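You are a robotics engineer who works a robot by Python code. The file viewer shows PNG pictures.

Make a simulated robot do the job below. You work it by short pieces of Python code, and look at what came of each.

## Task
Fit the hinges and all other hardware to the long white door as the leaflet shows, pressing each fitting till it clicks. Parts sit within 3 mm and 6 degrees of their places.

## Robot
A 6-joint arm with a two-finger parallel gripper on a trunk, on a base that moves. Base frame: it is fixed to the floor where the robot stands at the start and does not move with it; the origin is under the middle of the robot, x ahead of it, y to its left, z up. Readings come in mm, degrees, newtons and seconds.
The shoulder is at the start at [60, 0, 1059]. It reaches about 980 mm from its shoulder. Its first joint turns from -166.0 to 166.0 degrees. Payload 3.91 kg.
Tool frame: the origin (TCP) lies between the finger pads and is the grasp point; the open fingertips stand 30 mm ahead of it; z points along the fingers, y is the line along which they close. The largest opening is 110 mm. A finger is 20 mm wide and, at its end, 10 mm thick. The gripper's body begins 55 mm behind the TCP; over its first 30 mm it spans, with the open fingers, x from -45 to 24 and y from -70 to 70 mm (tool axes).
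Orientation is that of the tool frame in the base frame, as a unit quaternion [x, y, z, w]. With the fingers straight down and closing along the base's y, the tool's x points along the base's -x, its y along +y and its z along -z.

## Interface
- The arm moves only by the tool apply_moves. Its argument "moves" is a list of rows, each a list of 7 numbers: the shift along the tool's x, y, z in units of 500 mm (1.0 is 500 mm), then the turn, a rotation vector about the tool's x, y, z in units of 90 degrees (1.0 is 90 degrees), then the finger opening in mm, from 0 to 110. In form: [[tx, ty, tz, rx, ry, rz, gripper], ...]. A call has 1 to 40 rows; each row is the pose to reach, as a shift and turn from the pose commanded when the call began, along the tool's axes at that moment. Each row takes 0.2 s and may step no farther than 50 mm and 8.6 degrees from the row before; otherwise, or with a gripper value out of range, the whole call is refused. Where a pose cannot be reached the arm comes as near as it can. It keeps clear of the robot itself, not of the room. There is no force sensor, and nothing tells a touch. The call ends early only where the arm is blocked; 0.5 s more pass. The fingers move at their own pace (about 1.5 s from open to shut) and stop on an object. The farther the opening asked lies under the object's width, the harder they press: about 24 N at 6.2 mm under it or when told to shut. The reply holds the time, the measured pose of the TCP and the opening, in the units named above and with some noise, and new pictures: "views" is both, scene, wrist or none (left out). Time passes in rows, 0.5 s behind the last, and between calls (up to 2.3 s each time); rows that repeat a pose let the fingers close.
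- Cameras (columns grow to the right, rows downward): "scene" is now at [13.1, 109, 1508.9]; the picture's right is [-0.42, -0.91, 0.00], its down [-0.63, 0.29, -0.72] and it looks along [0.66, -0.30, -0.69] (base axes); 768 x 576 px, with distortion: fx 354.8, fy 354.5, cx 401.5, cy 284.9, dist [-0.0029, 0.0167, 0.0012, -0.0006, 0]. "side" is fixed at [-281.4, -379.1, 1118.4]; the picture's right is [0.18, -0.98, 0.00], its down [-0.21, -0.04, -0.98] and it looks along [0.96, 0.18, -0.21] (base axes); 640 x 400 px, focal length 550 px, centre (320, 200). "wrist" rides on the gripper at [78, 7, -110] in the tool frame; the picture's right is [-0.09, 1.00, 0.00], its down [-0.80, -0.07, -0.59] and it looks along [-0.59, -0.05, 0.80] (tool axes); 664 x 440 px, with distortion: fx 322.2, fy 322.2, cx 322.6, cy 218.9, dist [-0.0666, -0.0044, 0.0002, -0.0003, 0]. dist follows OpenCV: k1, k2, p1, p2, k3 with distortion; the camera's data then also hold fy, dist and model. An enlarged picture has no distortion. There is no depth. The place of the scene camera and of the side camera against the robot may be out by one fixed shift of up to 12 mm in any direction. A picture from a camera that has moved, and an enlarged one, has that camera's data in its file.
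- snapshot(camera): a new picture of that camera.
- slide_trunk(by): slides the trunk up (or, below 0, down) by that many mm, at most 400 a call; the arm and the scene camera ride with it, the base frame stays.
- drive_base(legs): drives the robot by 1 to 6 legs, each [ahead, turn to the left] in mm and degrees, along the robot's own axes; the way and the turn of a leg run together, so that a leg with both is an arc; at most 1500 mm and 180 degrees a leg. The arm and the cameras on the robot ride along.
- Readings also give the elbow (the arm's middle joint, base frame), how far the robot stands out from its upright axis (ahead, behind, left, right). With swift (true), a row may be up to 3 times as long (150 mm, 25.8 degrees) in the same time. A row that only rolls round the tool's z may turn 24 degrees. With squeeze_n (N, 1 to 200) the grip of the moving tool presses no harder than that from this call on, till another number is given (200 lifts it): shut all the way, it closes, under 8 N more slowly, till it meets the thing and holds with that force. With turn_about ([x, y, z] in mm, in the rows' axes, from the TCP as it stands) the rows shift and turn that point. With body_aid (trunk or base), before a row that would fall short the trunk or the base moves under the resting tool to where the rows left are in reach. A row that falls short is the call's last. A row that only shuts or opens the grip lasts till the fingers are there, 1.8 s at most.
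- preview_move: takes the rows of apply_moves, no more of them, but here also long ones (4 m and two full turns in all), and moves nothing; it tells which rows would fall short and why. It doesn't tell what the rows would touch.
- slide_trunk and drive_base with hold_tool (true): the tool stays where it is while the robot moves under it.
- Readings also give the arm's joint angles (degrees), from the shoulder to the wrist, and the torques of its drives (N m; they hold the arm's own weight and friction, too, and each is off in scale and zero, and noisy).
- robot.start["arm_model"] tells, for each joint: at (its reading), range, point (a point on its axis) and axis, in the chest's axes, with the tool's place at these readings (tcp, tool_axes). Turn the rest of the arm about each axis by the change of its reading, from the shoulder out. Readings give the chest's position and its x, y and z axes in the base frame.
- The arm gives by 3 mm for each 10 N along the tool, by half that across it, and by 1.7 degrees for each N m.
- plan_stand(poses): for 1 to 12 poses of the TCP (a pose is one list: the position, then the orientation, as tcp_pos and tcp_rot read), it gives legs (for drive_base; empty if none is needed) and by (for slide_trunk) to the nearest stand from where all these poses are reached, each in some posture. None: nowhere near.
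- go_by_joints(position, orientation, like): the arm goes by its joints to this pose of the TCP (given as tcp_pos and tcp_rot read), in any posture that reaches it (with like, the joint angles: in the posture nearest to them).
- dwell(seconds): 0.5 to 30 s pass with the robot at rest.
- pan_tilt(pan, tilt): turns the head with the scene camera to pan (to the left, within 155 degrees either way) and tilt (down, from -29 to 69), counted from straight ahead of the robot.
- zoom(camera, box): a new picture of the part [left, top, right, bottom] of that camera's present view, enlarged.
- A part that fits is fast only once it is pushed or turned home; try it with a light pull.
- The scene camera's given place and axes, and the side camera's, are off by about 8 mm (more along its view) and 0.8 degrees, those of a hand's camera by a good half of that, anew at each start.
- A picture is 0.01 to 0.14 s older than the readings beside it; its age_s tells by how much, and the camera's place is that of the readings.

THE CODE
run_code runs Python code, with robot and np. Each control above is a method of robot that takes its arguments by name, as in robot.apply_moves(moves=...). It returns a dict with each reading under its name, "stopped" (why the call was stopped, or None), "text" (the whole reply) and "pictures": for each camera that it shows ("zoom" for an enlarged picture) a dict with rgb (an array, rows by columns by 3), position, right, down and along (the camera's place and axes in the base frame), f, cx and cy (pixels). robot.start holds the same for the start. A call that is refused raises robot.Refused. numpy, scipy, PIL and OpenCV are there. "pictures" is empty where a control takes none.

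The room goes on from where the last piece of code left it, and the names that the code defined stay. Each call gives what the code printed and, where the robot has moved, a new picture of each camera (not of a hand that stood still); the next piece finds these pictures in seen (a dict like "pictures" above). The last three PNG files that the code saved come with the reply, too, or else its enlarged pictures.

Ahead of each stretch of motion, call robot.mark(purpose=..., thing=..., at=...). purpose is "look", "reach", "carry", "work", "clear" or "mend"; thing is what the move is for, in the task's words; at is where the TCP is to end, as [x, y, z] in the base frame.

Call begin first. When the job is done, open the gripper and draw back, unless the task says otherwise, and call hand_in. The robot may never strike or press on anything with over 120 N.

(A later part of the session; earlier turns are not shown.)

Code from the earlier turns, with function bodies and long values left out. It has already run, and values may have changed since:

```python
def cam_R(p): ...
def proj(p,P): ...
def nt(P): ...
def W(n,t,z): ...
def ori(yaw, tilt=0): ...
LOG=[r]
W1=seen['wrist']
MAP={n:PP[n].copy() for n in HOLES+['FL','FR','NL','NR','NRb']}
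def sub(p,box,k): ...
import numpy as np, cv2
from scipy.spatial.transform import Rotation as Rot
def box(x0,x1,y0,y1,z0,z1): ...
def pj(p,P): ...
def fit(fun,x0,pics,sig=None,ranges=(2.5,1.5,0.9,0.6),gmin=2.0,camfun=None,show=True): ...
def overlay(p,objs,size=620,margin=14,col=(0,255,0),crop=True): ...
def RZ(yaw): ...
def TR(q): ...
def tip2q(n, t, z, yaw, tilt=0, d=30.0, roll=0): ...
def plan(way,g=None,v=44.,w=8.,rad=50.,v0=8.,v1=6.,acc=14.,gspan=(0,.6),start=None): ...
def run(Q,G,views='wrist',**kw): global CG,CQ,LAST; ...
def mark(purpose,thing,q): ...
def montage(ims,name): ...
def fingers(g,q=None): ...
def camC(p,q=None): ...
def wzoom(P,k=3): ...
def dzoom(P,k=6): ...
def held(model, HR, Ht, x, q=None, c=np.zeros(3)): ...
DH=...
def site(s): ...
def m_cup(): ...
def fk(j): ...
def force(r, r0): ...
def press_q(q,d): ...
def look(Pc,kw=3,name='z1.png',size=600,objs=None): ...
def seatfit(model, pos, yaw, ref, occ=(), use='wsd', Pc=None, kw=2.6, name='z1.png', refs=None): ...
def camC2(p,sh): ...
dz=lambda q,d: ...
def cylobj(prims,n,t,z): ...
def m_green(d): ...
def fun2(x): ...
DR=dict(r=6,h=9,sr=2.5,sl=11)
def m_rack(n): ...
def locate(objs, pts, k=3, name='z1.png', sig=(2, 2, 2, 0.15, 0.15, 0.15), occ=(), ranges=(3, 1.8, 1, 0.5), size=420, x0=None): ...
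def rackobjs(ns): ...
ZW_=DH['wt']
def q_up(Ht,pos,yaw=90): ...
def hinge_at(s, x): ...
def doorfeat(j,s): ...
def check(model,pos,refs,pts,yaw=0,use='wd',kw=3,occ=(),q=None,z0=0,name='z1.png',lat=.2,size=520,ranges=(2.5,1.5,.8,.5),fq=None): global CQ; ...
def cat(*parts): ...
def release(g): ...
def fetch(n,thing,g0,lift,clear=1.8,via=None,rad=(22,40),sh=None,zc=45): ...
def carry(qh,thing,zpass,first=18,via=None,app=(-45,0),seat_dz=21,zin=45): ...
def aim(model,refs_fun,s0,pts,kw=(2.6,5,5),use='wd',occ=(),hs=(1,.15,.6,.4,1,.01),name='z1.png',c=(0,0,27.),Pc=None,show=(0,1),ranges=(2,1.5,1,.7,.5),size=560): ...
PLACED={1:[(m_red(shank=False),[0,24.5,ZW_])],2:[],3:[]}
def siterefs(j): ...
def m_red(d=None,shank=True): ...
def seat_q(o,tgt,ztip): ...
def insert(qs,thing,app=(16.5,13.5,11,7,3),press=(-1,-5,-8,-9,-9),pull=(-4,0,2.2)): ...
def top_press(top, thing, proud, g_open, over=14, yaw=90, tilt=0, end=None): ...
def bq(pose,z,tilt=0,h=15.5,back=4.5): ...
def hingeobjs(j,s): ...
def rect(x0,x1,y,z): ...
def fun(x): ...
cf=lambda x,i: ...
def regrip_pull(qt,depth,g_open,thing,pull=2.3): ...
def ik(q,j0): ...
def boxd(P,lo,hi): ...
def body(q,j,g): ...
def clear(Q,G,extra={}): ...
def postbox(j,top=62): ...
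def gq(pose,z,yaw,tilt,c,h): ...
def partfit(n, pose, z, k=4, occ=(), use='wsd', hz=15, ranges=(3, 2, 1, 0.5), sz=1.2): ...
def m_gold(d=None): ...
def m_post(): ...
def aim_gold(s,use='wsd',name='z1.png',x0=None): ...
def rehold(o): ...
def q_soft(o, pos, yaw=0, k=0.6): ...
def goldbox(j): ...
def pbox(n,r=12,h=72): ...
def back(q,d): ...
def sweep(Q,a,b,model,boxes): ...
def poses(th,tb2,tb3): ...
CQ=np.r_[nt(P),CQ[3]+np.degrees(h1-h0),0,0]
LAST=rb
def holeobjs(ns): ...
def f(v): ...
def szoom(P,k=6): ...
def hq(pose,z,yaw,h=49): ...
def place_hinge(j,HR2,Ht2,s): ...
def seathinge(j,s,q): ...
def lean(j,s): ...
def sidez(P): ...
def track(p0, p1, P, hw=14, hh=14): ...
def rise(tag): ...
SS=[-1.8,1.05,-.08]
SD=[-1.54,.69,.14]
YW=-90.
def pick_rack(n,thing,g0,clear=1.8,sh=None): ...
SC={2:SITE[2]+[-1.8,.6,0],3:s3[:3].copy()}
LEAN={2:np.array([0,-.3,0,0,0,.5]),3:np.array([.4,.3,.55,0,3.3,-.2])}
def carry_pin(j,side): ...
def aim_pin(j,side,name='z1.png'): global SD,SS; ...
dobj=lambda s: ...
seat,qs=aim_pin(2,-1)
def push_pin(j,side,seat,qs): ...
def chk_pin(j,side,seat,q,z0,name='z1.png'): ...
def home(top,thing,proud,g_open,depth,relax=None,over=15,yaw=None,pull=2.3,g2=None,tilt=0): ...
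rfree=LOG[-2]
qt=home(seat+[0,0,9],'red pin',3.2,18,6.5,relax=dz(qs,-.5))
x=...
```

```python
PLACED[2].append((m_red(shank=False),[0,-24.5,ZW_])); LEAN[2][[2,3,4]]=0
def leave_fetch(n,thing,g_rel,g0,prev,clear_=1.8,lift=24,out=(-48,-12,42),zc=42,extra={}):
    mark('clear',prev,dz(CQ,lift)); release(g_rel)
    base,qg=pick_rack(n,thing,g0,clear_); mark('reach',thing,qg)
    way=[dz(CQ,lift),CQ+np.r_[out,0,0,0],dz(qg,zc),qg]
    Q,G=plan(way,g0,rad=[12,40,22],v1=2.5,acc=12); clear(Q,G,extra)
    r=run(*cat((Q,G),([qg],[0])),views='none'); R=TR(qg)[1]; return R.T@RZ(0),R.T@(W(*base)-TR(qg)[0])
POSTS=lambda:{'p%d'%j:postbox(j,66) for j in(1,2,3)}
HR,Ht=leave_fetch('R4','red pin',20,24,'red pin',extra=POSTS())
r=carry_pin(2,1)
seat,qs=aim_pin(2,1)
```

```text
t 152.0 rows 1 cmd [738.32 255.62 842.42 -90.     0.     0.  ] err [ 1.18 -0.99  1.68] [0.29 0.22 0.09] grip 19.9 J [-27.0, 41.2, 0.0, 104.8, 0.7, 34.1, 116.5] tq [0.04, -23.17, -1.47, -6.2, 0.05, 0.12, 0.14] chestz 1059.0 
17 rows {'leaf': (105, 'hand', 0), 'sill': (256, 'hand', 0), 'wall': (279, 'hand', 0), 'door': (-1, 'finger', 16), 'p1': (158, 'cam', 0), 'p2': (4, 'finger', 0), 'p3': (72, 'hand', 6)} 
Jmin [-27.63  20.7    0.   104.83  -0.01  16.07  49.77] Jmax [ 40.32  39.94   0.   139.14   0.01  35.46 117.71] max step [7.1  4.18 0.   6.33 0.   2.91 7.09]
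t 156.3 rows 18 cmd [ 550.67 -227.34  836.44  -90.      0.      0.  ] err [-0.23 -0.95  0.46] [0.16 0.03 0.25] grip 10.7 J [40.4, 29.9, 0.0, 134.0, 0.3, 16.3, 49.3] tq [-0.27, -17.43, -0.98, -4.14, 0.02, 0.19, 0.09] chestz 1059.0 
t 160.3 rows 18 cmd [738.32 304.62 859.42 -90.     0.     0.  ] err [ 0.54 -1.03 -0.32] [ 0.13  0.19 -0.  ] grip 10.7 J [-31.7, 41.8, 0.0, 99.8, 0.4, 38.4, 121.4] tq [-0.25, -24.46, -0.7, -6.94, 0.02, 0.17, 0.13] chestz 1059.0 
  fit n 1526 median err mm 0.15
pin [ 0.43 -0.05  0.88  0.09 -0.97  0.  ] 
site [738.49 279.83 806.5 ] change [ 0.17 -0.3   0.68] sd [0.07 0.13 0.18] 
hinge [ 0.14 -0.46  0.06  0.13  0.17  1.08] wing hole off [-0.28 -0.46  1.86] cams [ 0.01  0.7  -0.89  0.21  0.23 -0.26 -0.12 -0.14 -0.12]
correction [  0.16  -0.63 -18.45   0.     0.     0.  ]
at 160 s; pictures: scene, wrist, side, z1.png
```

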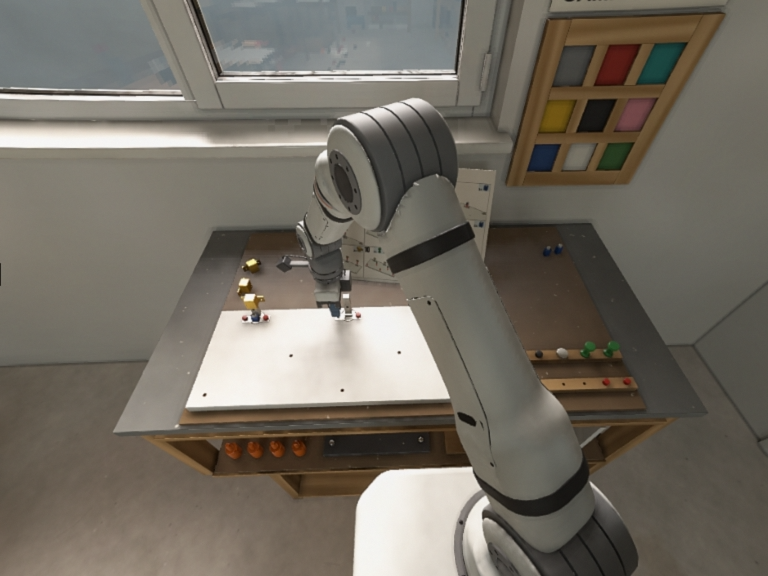

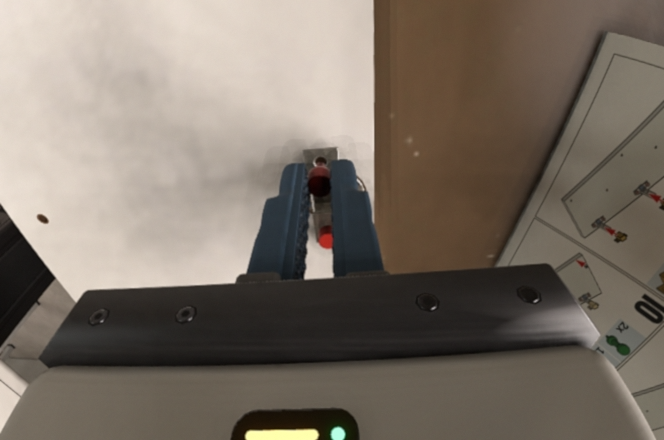

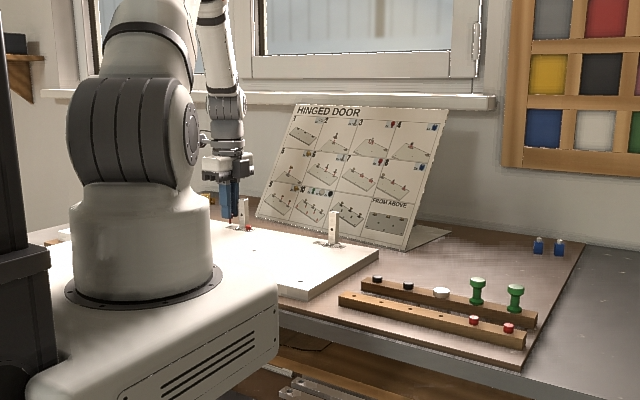

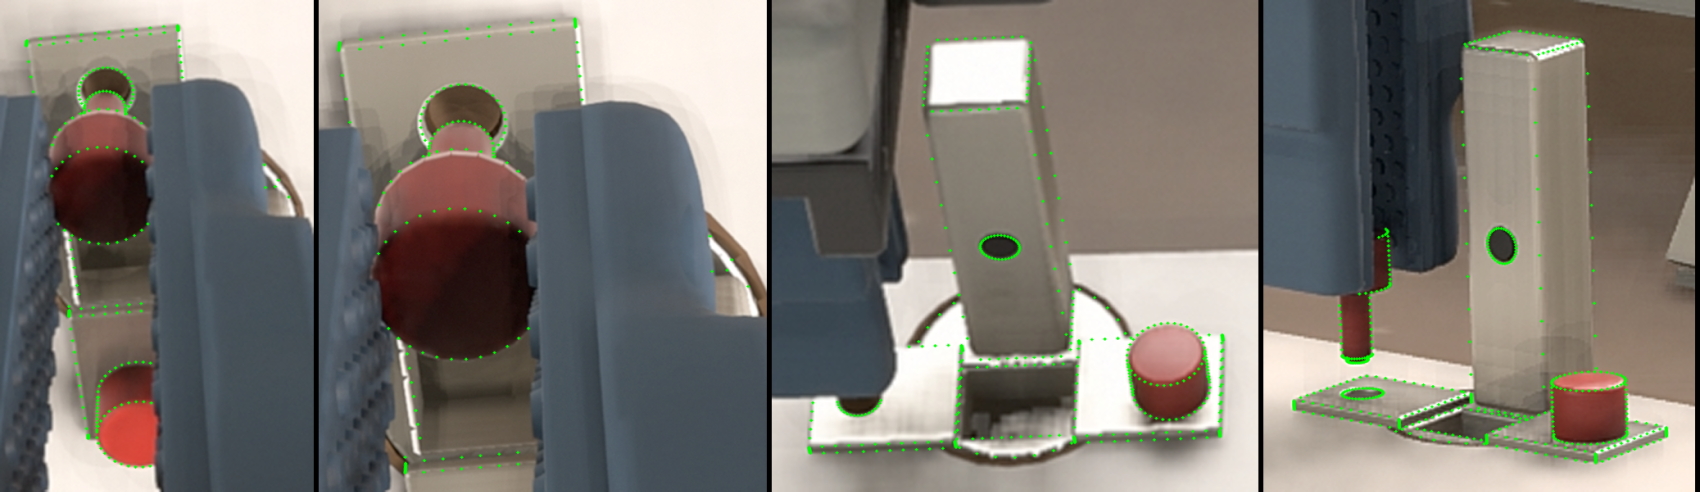

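```python
def fit_pin(j,side,seat,qs):
    global rfree
    mark('work','red pin',qs); rfree=LAST; top=CQ[2]-qs[2]
    Q=np.array([dz(qs,d) for d in(top-2,14,11,7.5,4,1.2)]); r=run(Q,np.zeros(len(Q))); print('force',force(r,rfree))
    x=chk_pin(j,side,seat,dz(qs,3),3,'z3.png')
    if not(x[2]<5.5 and np.hypot(*x[:2])<1): print('NOT IN'); return None
    qt=home(seat+[0,0,9],'red pin',max(x[2],3)+.3,18,6.5)
    x=chk_pin(j,side,seat,qt,0,'z2.png')
    if abs(x[2])>.6: print('NOT HOME'); return qt
    r=regrip_pull(qt,6.5,18,'red pin'); print('force',force(r,rfree)); x=chk_pin(j,side,seat,dz(qt,-5.5),.5); return qt
qt=fit_pin(2,1,seat,qs)
```

```text
t 161.8 rows 6 cmd [738.48 303.99 842.18 -90.     0.     0.  ] err [ 2.03 -0.5   9.12] [ 0.47 -0.32  0.09] grip 11.2 J [-31.5, 42.8, 0.0, 99.8, 0.4, 37.0, 121.2] tq [-0.03, -15.49, -1.01, -3.11, 0.05, 0.0, 0.03] chestz 1058.9 
force [16.1 15. ]
  fit n 1029 median err mm 0.22
part off [ 0.44 -0.17  4.74] sd z 0.27 rot [ 0.2   0.34 -0.  ] hand shift [1.23 1.37 2.01] [-0.1  -0.14  0.27]
t 164.8 rows 10 cmd [738.49 304.33 832.3  -90.     0.     0.  ] err [ 1.82 -0.06  7.8 ] [ 0.48  0.09 -0.07] grip 11.1 J [-31.5, 43.9, 0.0, 99.6, 0.8, 36.3, 120.9] tq [1.49, -16.3, -1.02, -3.46, -0.1, -0.33, -0.01] chestz 1058.9 
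force [14.7 13.9]
  fit n 986 median err mm 0.23
part off [ 0.06 -0.08  0.73] sd z 0.29 rot [ 0.23 -0.1  -0.  ] hand shift [1.74 2.72 2.3 ] [-0.15  0.01  0.34]
NOT HOME
at 165 s; pictures: scene, wrist, side, z3.png, z2.png
```

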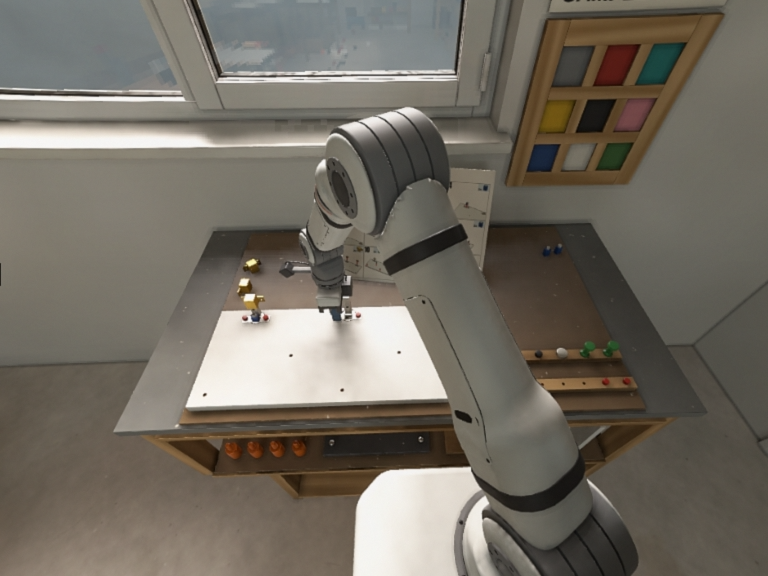

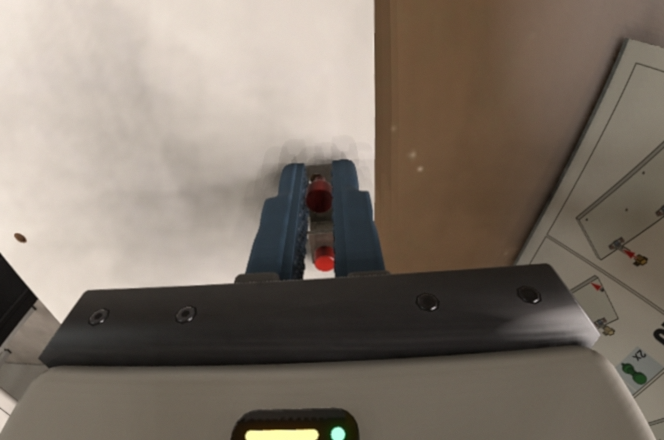

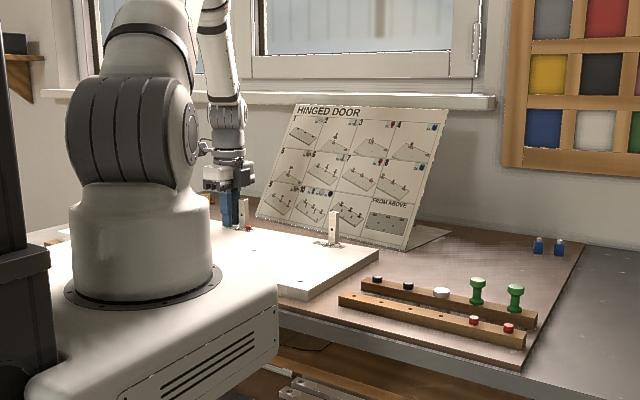

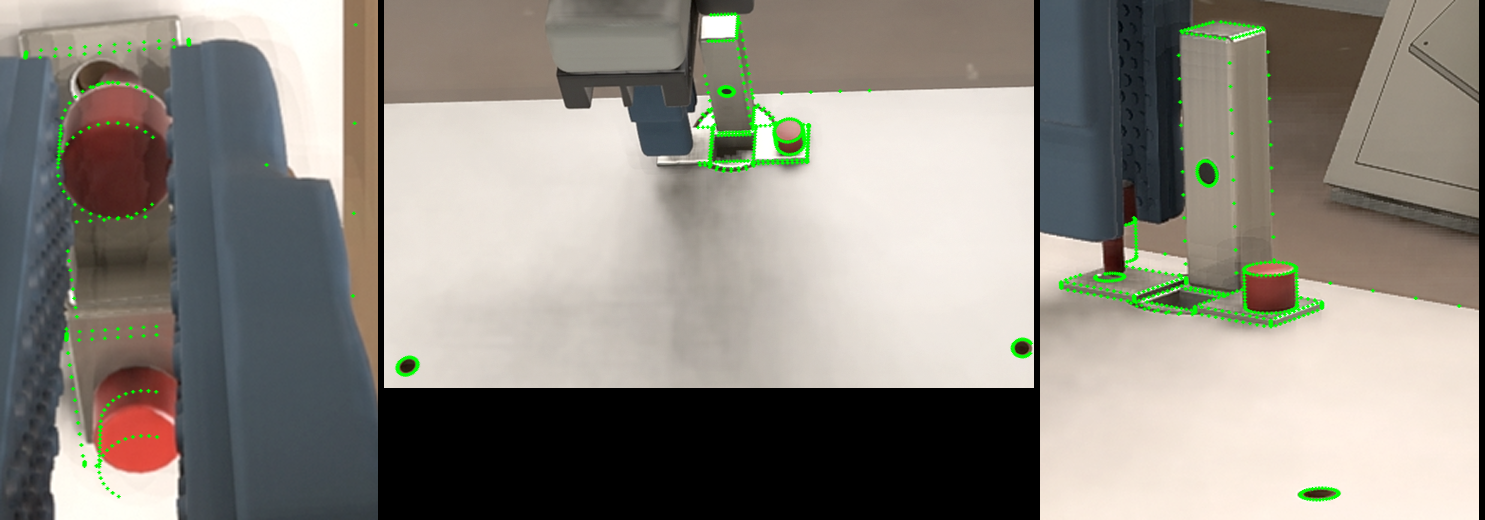

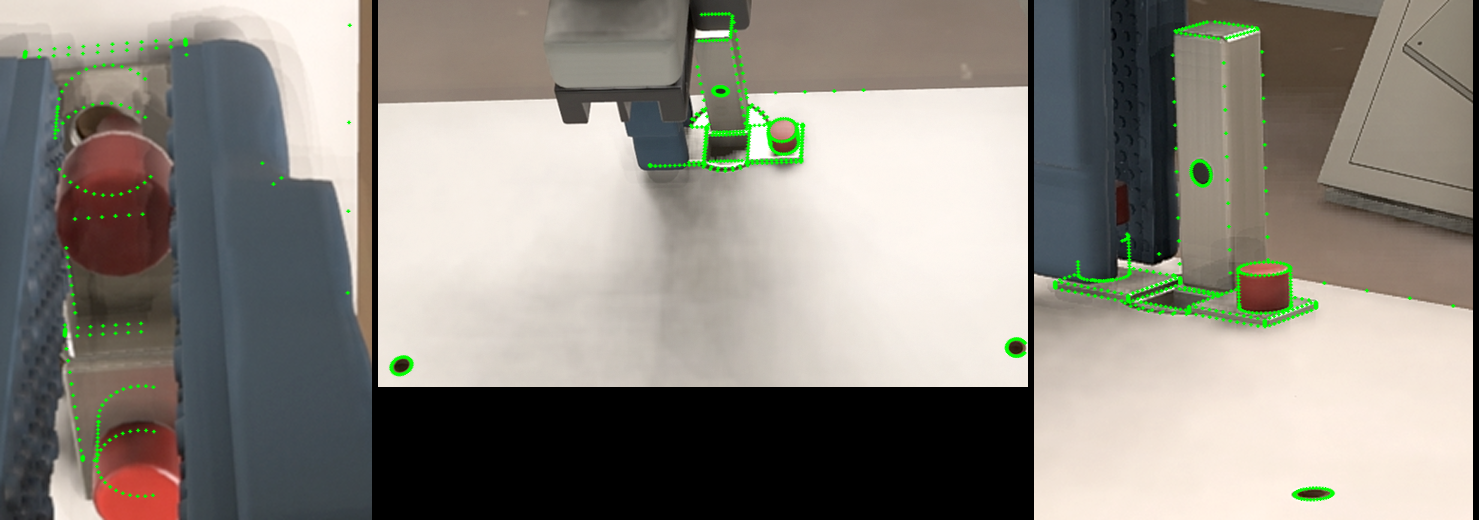

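```python
def closeup(P,name,kw=6,hw=80,hh=55,q=None):
    global CQ
    CQ0=CQ.copy(); CQ=CQ0 if q is None else q
    pw=wzoom(P,kw); CQ=CQ0; ims=[(np.clip(pw['rgb']/210.,0,1)**.6*255).astype(np.uint8)]
    for p in(dzoom(P),):
        uv=pj(p,P[None])[0][0].astype(int); ims.append((np.clip(sub(p,(uv[0]-hw,uv[1]-hh,uv[0]+hw,uv[1]+hh),6)['rgb']/210.,0,1)**.6*255).astype(np.uint8))
    montage(ims,name)
closeup(W(*seat)+[0,0,10],'z1.png',q=dz(qt,-7))
for l in LOG[-3:]: print(l['cq'],l['e'],l['joint angles'])
```

```text
[738.32 304.62 859.42 -90.     0.     0.  ] [ 0.54 -1.03 -0.32] [-31.7, 41.8, 0.0, 99.8, 0.4, 38.4, 121.4]
[738.48 303.99 842.18 -90.     0.     0.  ] [ 2.03 -0.5   9.12] [-31.5, 42.8, 0.0, 99.8, 0.4, 37.0, 121.2]
[738.49 304.33 832.3  -90.     0.     0.  ] [ 1.82 -0.06  7.8 ] [-31.5, 43.9, 0.0, 99.6, 0.8, 36.3, 120.9]
at 165 s; pictures: z1.png
```

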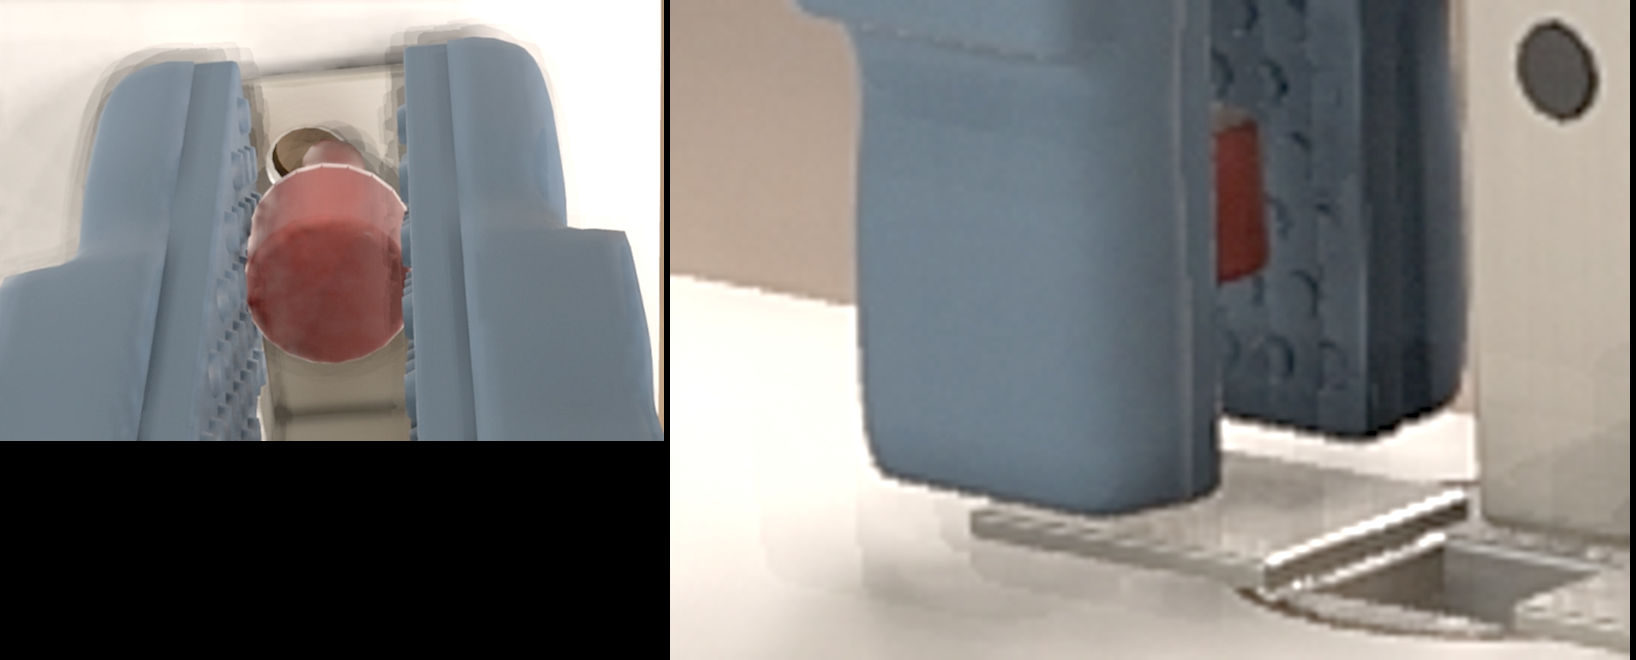

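```python
mark('mend','red pin',dz(CQ,12))
Q=np.array([dz(CQ,6),dz(CQ,11)+[-.5,.3,0,0,0,0],dz(CQ,12)+[-1,.6,0,0,0,0]]); r=run(Q,np.zeros(3))
closeup(W(*seat)+[0,0,12],'z2.png')
def aim_pin2(j,side,x0=None,hs=(.3,.1,.3,.3,.5,.01),s0=None,name='z1.png',ranges=(2.5,1.8,1.2,.8,.5),use='sd'):
    global SS,SD,HR,Ht
    s0=SC[j] if s0 is None else s0; hole=s0+[0,24.5*side,ZW_]; Pc=W(*s0)+[0,0,18]; oc=[fingers(LAST['gripper_width']),dobj(s0)]
    pl=[wzoom(W(*s0)+[0,0,12],2.4),wzoom(W(*hole)+[0,0,10],5)]; b=camC(W1)
    for n in('kL','kR','bR','cap'):
        c=cam_R(b)@(MAP[n]-b['position']); u,v=proj(b,MAP[n])[0]
        if c[2]>50 and np.hypot(*c[:2])/c[2]<1.3 and 10<u<654 and 10<v<255: pl.append(wzoom(MAP[n],5))
    kind=[0]*len(pl)+[1,2]; pl+=[szoom(Pc),dzoom(Pc)]; pl=[dict(p,occ=oc) for p in pl]; c=Ht+HR@[0,0,4.5]
    def fun(x):
        dR=Rot.from_rotvec(W(*np.radians(x[21:24]))).as_matrix(); C=W(*x[6:9])
        refs=[hinge_at(x[6:9],x[9:15]),doorfeat(j,x[6:9])]+[(m,RZ(0),W(*(x[6:9]+o))) for m,o in PLACED[j]]
        return [held(m_red(),HR,Ht,x[:6],c=c)]+[(m,dR@R,dR@(t-C)+C) for m,R,t in refs]
    cf=lambda x,i:pl[i] if kind[i]==0 else dict(pl[i],position=pl[i]['position']+W(*x[12+3*kind[i]:15+3*kind[i]]))
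    ls=[.6,.4,.6,.4,3,.7] if not PLACED[j] else [.2,.2,.1,.2,.3,.3]; d=s0-SC[j]
    x,sd=fit(fun,np.r_[np.zeros(6) if x0 is None else x0,s0,LEAN[j],SS+d,SD+d,0,0,0],pl,list(hs)+[2]*3+ls+[2]*6+[.15]*3,camfun=cf,ranges=ranges)
    print('pin',x[:6],'sd',sd[:6],'\nsite',x[6:9],'change',x[6:9]-SC[j],'sd',sd[6:9])
    SC[j]=x[6:9].copy(); LEAN[j]=x[9:15].copy(); SS=x[15:18].copy(); SD=x[18:21].copy(); o=fun(x)[0]
    _,Rh,th=fun(x)[1]; wh=nt(th+Rh@np.array([0,24.5*side,DH['ch']+DH['wt']]))-(SC[j]+[0,24.5*side,0])
    montage([overlay(cf(x,i),fun(x)[:2]+fun(x)[3:],600) for i in (0,1,len(pl)-2,len(pl)-1)],name)
    seat=SC[j]+[0,24.5*side,ZW_]; tip=nt(o[2]+o[1]@[0,0,-DR['sl']])
    print('hinge',x[9:15],'wing hole off',wh,'\nTIP rel. hole',tip-seat,'pin axis lean (n,t) deg',np.degrees(nt(o[1][:,2])[:2]))
    HR,Ht=rehold(o); return seat,o,tip,wh
HRs,Hts=HR.copy(),Ht.copy(); print(Ht)
Ht=np.array([0,0,19.6]); HR=ori(YW).T@RZ(0)
seat,o,tip,wh=aim_pin2(2,1,hs=(1.5,.2,1.5,.7,5,.01))
```

```text
t 165.8 rows 3 cmd [737.49 304.93 844.3  -90.     0.     0.  ] err [ 1.59 -0.81  2.4 ] [0.29 0.22 0.09] grip 10.8 J [-31.6, 43.2, 0.0, 99.8, 0.6, 37.0, 121.1] tq [-0.18, -24.11, -1.45, -7.03, 0.03, 0.18, 0.15] chestz 1058.8 
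[-0.   0.  31.8]
  fit n 1284 median err mm 0.13
pin [ 0.52 -0.05 -0.45  0.03 -4.78  0.  ] sd [0.18 0.07 0.28 0.33 0.35 0.01] 
site [736.19 279.84 805.43] change [-2.3   0.01 -1.07] sd [0.09 0.15 0.19]
hinge [ 0.16 -0.43  0.08  0.18  0.33  1.34] wing hole off [-0.36 -0.44  1.89] 
TIP rel. hole [ 1.24 -0.33  5.18] pin axis lean (n,t) deg [0.03 4.77]
at 166 s; pictures: scene, wrist, side, z2.png, z1.png
```

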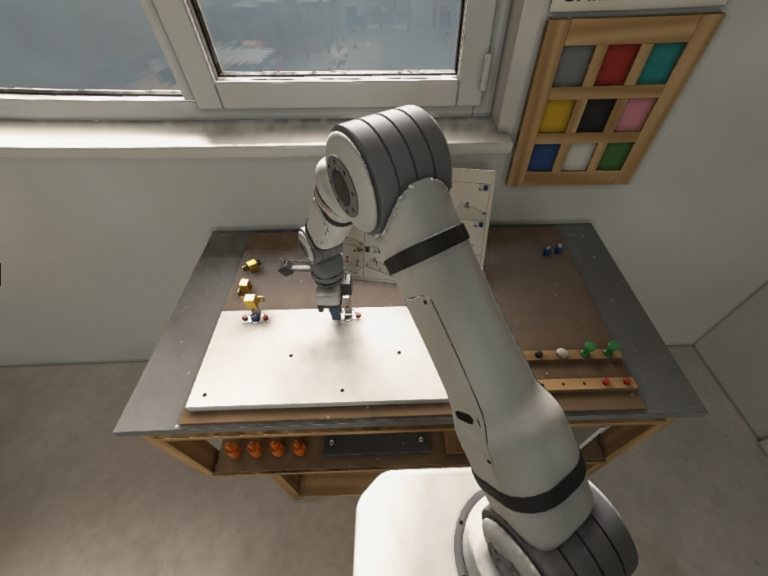

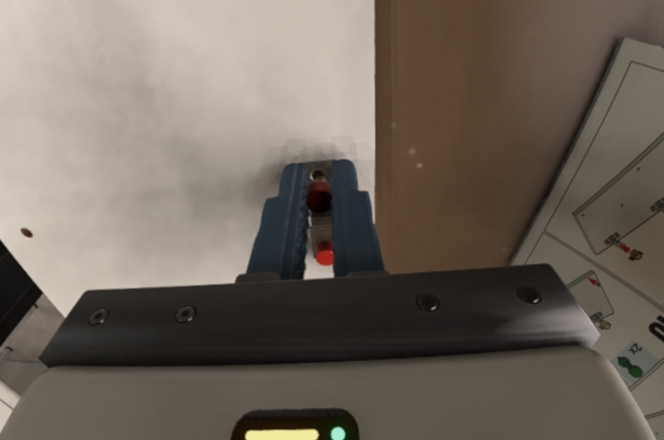

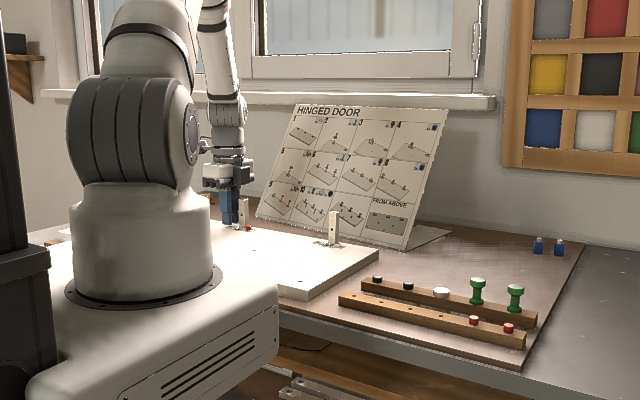

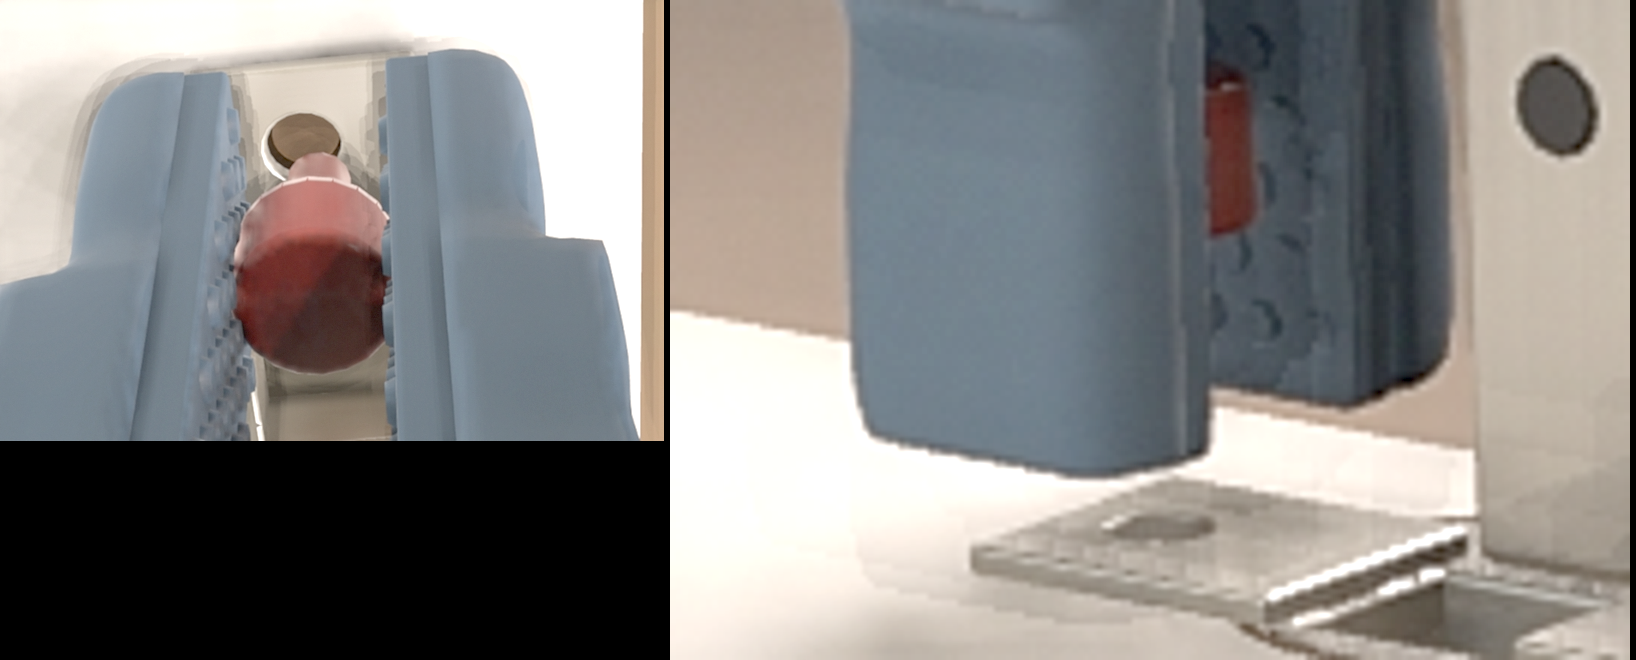

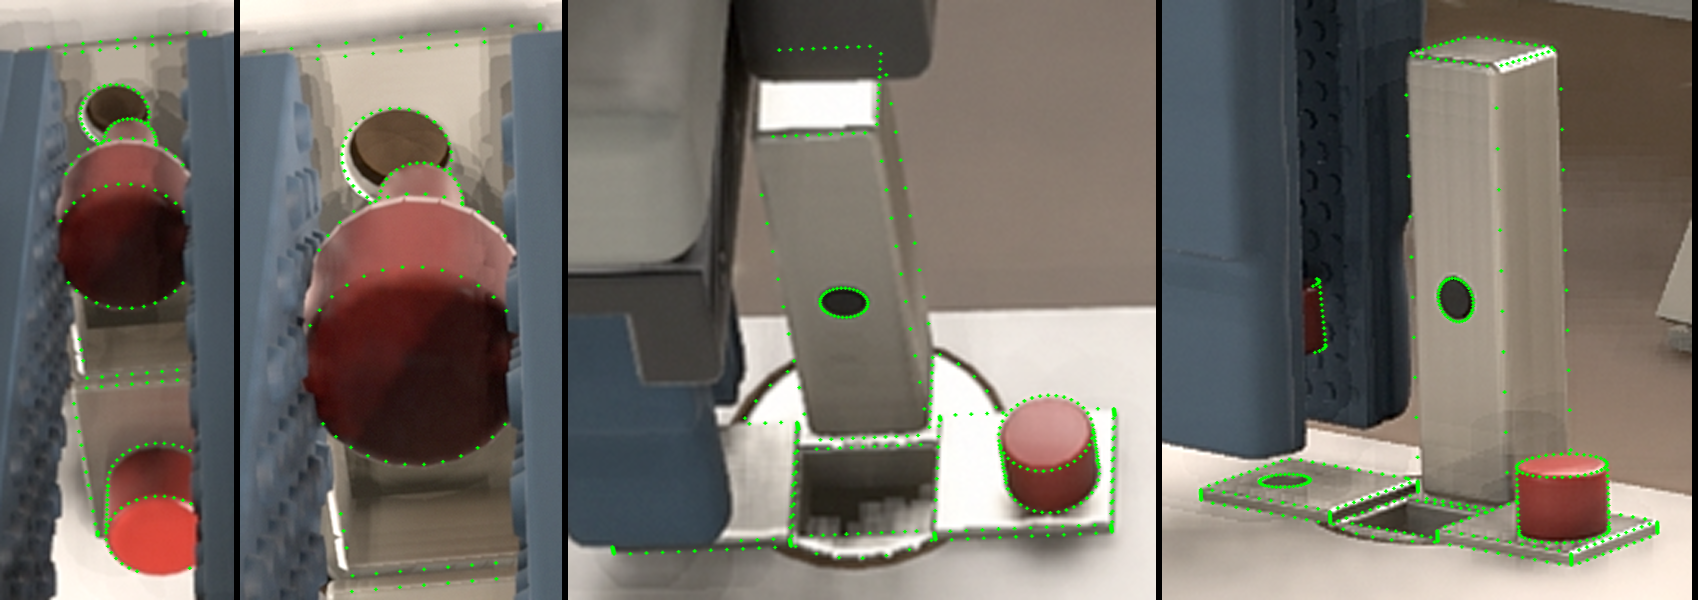

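```python
def nudge(tip,seat,wh,h,k=1.):
    d=(seat+np.r_[wh[:2]*.35,h])-tip; d[:2]*=k; q=CQ+np.r_[d,0,0,0]; print('nudge',d); return run(np.array([q]),np.zeros(1))
r=nudge(tip,seat,wh,1.8)
seat,o,tip,wh=aim_pin2(2,1,hs=(.15,.05,.15,.2,.4,.01))
```

```text
nudge [-1.36  0.18 -3.38]
t 166.3 rows 1 cmd [736.12 305.11 840.92 -90.     0.     0.  ] err [ 0.75 -1.11  1.58] [0.29 0.22 0.09] grip 10.8 J [-31.8, 43.5, 0.0, 100.2, 0.6, 36.4, 121.2] tq [-0.7, -23.97, -0.94, -6.54, 0.14, 0.08, 0.04] chestz 1058.8 
  fit n 1230 median err mm 0.14
pin [ 0.01 -0.    0.02  0.01 -0.04  0.  ] sd [0.08 0.04 0.12 0.17 0.28 0.01] 
site [737.1  280.02 805.24] change [ 0.91  0.18 -0.19] sd [0.08 0.14 0.17]
hinge [ 0.13 -0.42  0.11  0.23  0.46  1.42] wing hole off [-0.42 -0.43  1.96] 
TIP rel. hole [-1.04 -0.34  1.97] pin axis lean (n,t) deg [0.04 4.81]
at 166 s; pictures: scene, wrist, side, z1.png
```

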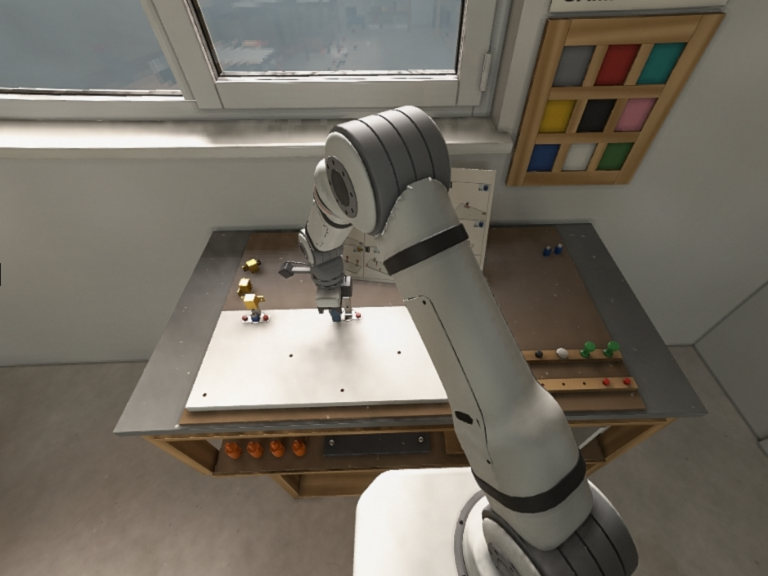

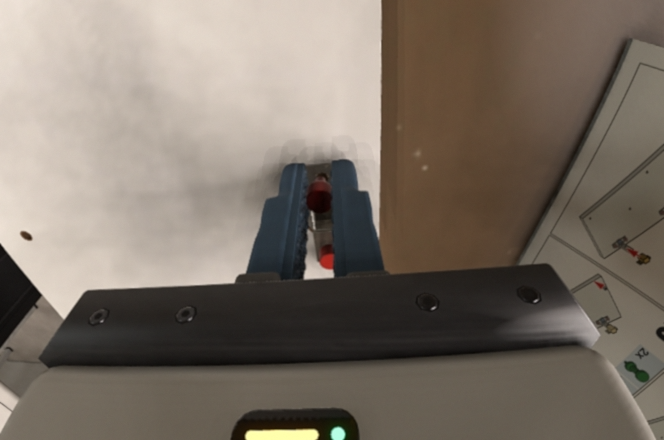

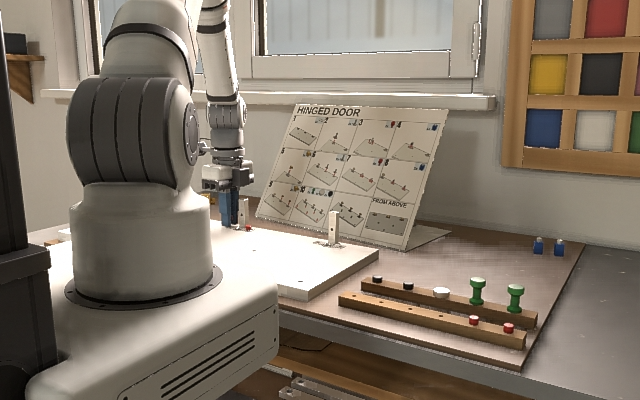

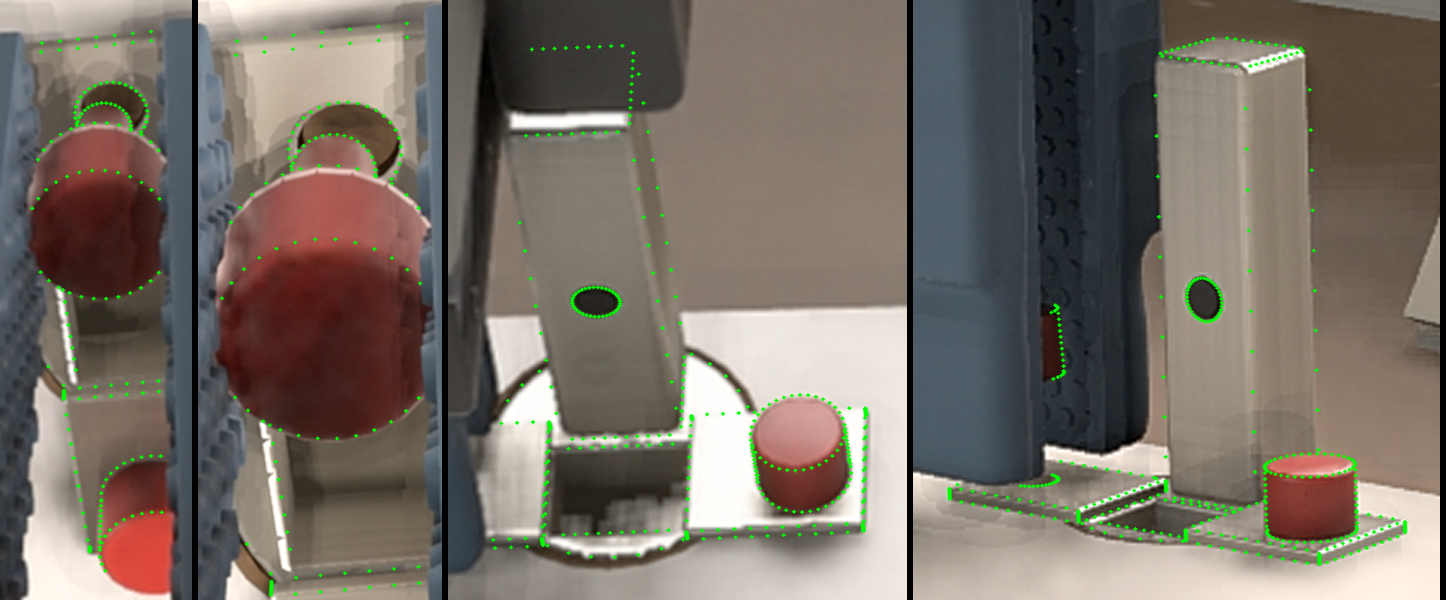

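```python
seat,o,tip,wh=aim_pin2(2,1,hs=(.15,.05,.15,.2,.4,.01))
print(LAST['text'])
```

```text
fit n 1221 median err mm 0.13
pin [-0.01 -0.   -0.    0.01 -0.05  0.  ] sd [0.08 0.04 0.12 0.17 0.27 0.01] 
site [737.08 280.01 805.24] change [-0.02 -0.01 -0.  ] sd [0.08 0.14 0.17]
hinge [ 0.14 -0.4   0.13  0.26  0.56  1.45] wing hole off [-0.42 -0.41  1.99] 
TIP rel. hole [-1.03 -0.36  1.98] pin axis lean (n,t) deg [0.05 4.86]
clock: 166.3
tcp_pos: [797.0, 13.6, 842.5]
tcp_rot: [0.826, 0.564, 0.001, -0.003]
gripper_width: 10.8
joint angles: [-31.8, 43.5, 0.0, 100.2, 0.6, 36.4, 121.2]
joint torques: [-0.7, -23.97, -0.94, -6.54, 0.14, 0.08, 0.04]
elbow: [552.2, -33.8, 1320.6]
joints allow a turn about the tool's z of: [50.0, -290.0]
trunk travel left (down, up): [-484.0, 126.0]
robot x, y, heading: [199.9, -67.0, -21.5]
stands out: [590.0, 260.0, 394.0, 263.0]
chest position: [197.4, -65.7, 1058.8]
chest axes: [[0.9313, -0.3641, -0.0001], [0.3641, 0.9313, -0.0001], [0.0002, 0.0, 1.0]]
head pan, tilt: [-3.0, 48.0]
at 166 s; pictures: z1.png
```

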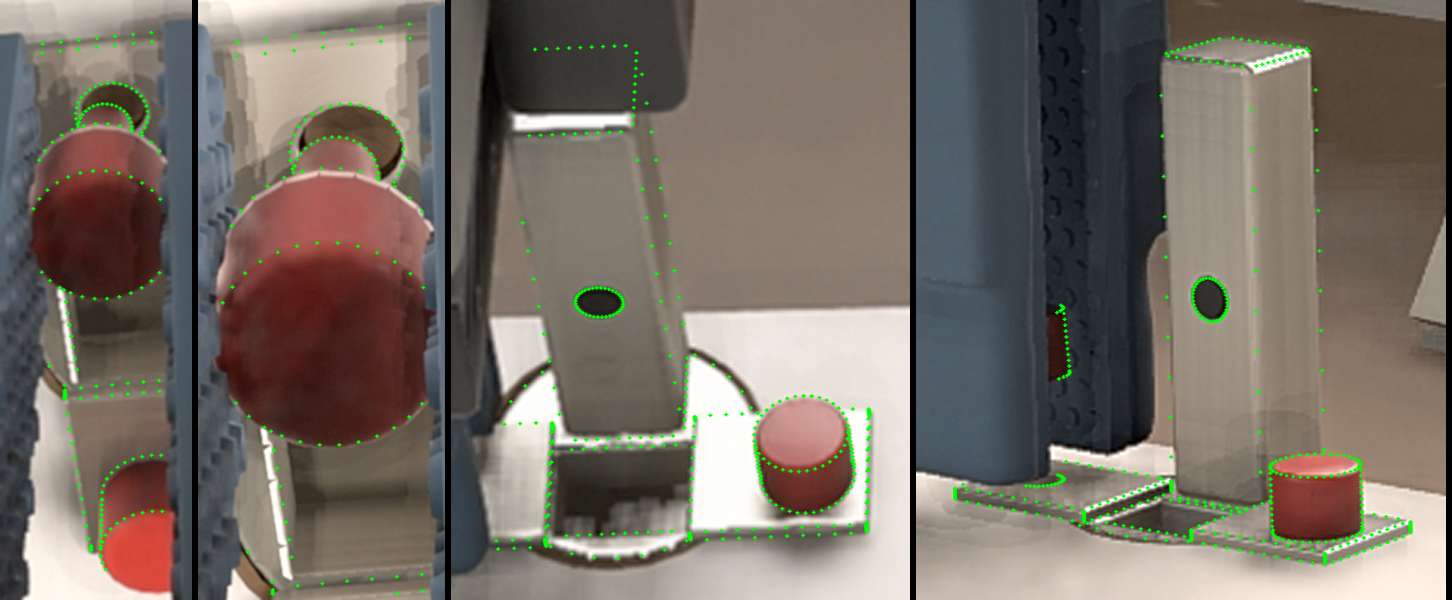

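```python
r=run(np.array([CQ+[.6,.15,-1.5,0,0,0],CQ+[.75,.18,-3.6,0,0,0]]),np.zeros(2)); print(force(r,rfree))
seat,o,tip,wh=aim_pin2(2,1,hs=(.15,.05,.15,.2,.4,.01))
closeup(W(*seat)+[0,0,8],'z2.png')
```

```text
t 167.0 rows 2 cmd [736.87 305.29 837.32 -90.     0.     0.  ] err [ 2.63 -1.44  2.98] [0.29 0.22 0.09] grip 10.8 J [-31.7, 43.9, 0.0, 99.9, 0.6, 36.2, 121.2] tq [-0.52, -22.89, -1.1, -5.94, 0.05, 0.17, -0.01] chestz 1058.9 
[2.8 4. ]
  fit n 1152 median err mm 0.13
pin [ 0.07  0.01  0.   -0.04  0.36 -0.  ] sd [0.08 0.04 0.12 0.18 0.31 0.01] 
site [736.47 279.98 804.17] change [-0.61 -0.04 -1.07] sd [0.1  0.14 0.18]
hinge [ 0.17 -0.38  0.14  0.27  0.62  1.39] wing hole off [-0.36 -0.39  2.  ] 
TIP rel. hole [ 0.35  0.03 -0.57] pin axis lean (n,t) deg [0.01 4.51]
at 167 s; pictures: scene, wrist, side, z1.png, z2.png
```

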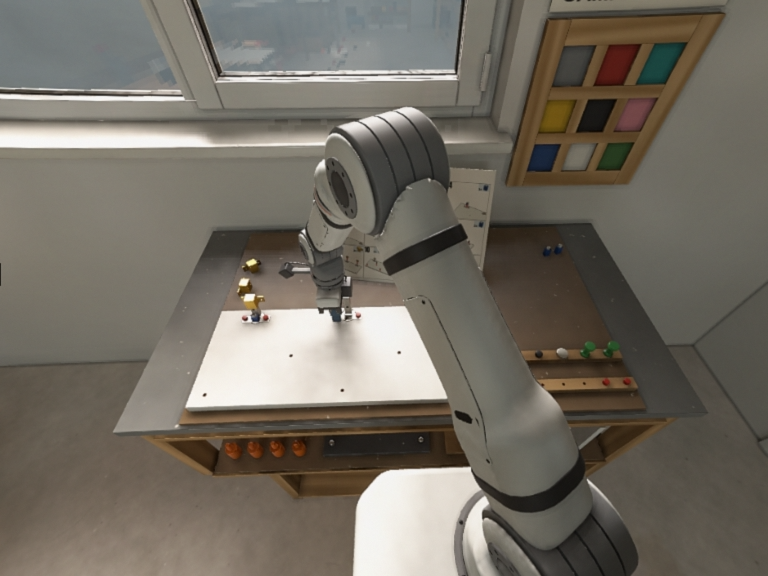

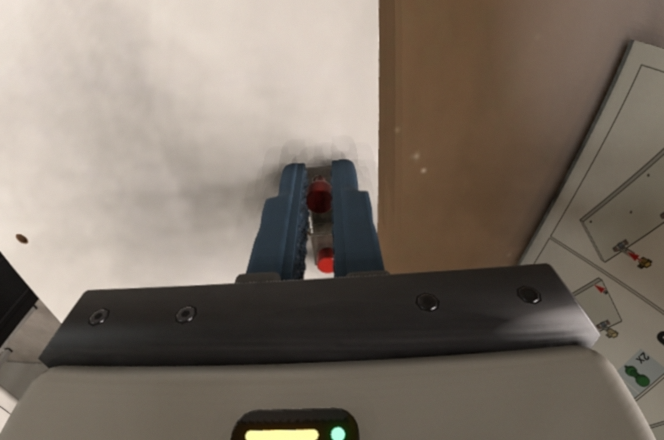

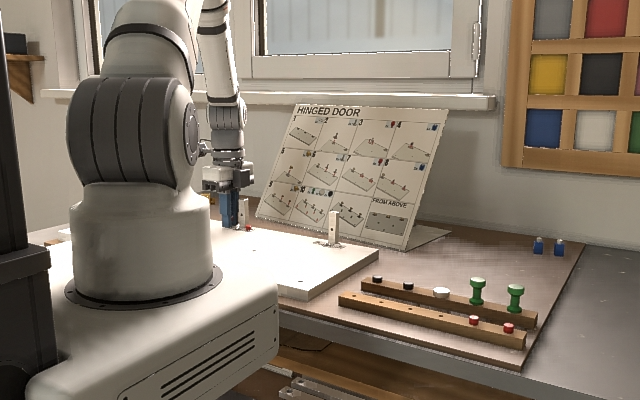

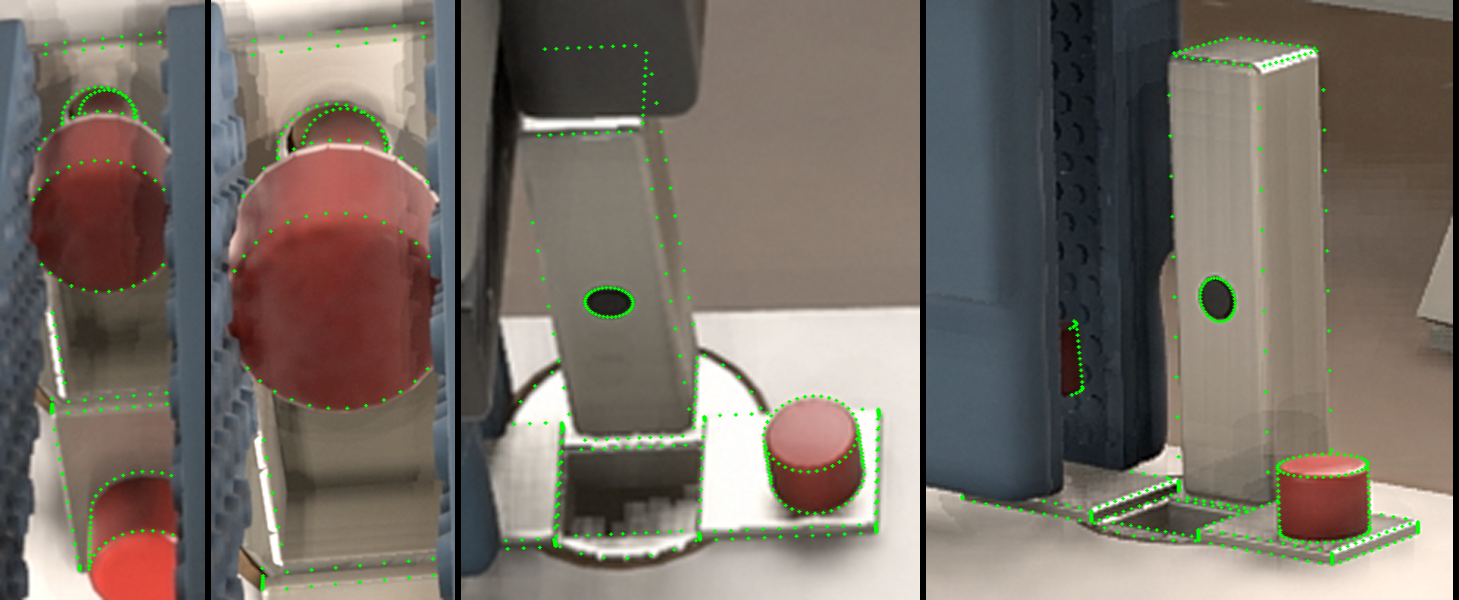

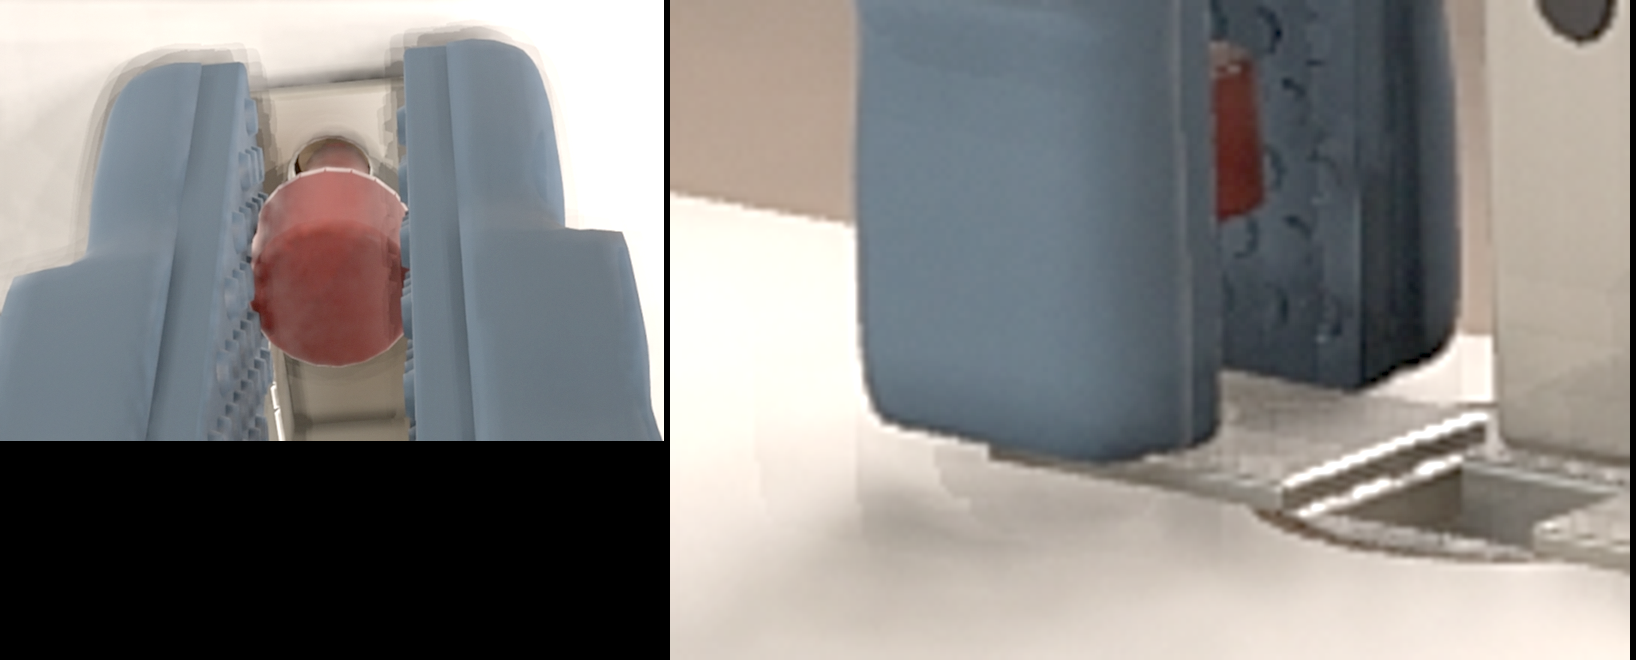

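```python
seat=SC[2]+[0,24.5,ZW_]
closeup(W(*seat)+[0,0,4],'z2.png')
print(LAST['tcp_pos'],nt(np.array(LAST['tcp_pos'])),CQ, force(LAST,rfree))
```

```text
[799.4, 12.5, 840.3] [739.51 303.85 840.3 ] [736.87 305.29 837.32 -90.     0.     0.  ] [2.8 4. ]
at 167 s; pictures: z2.png
```

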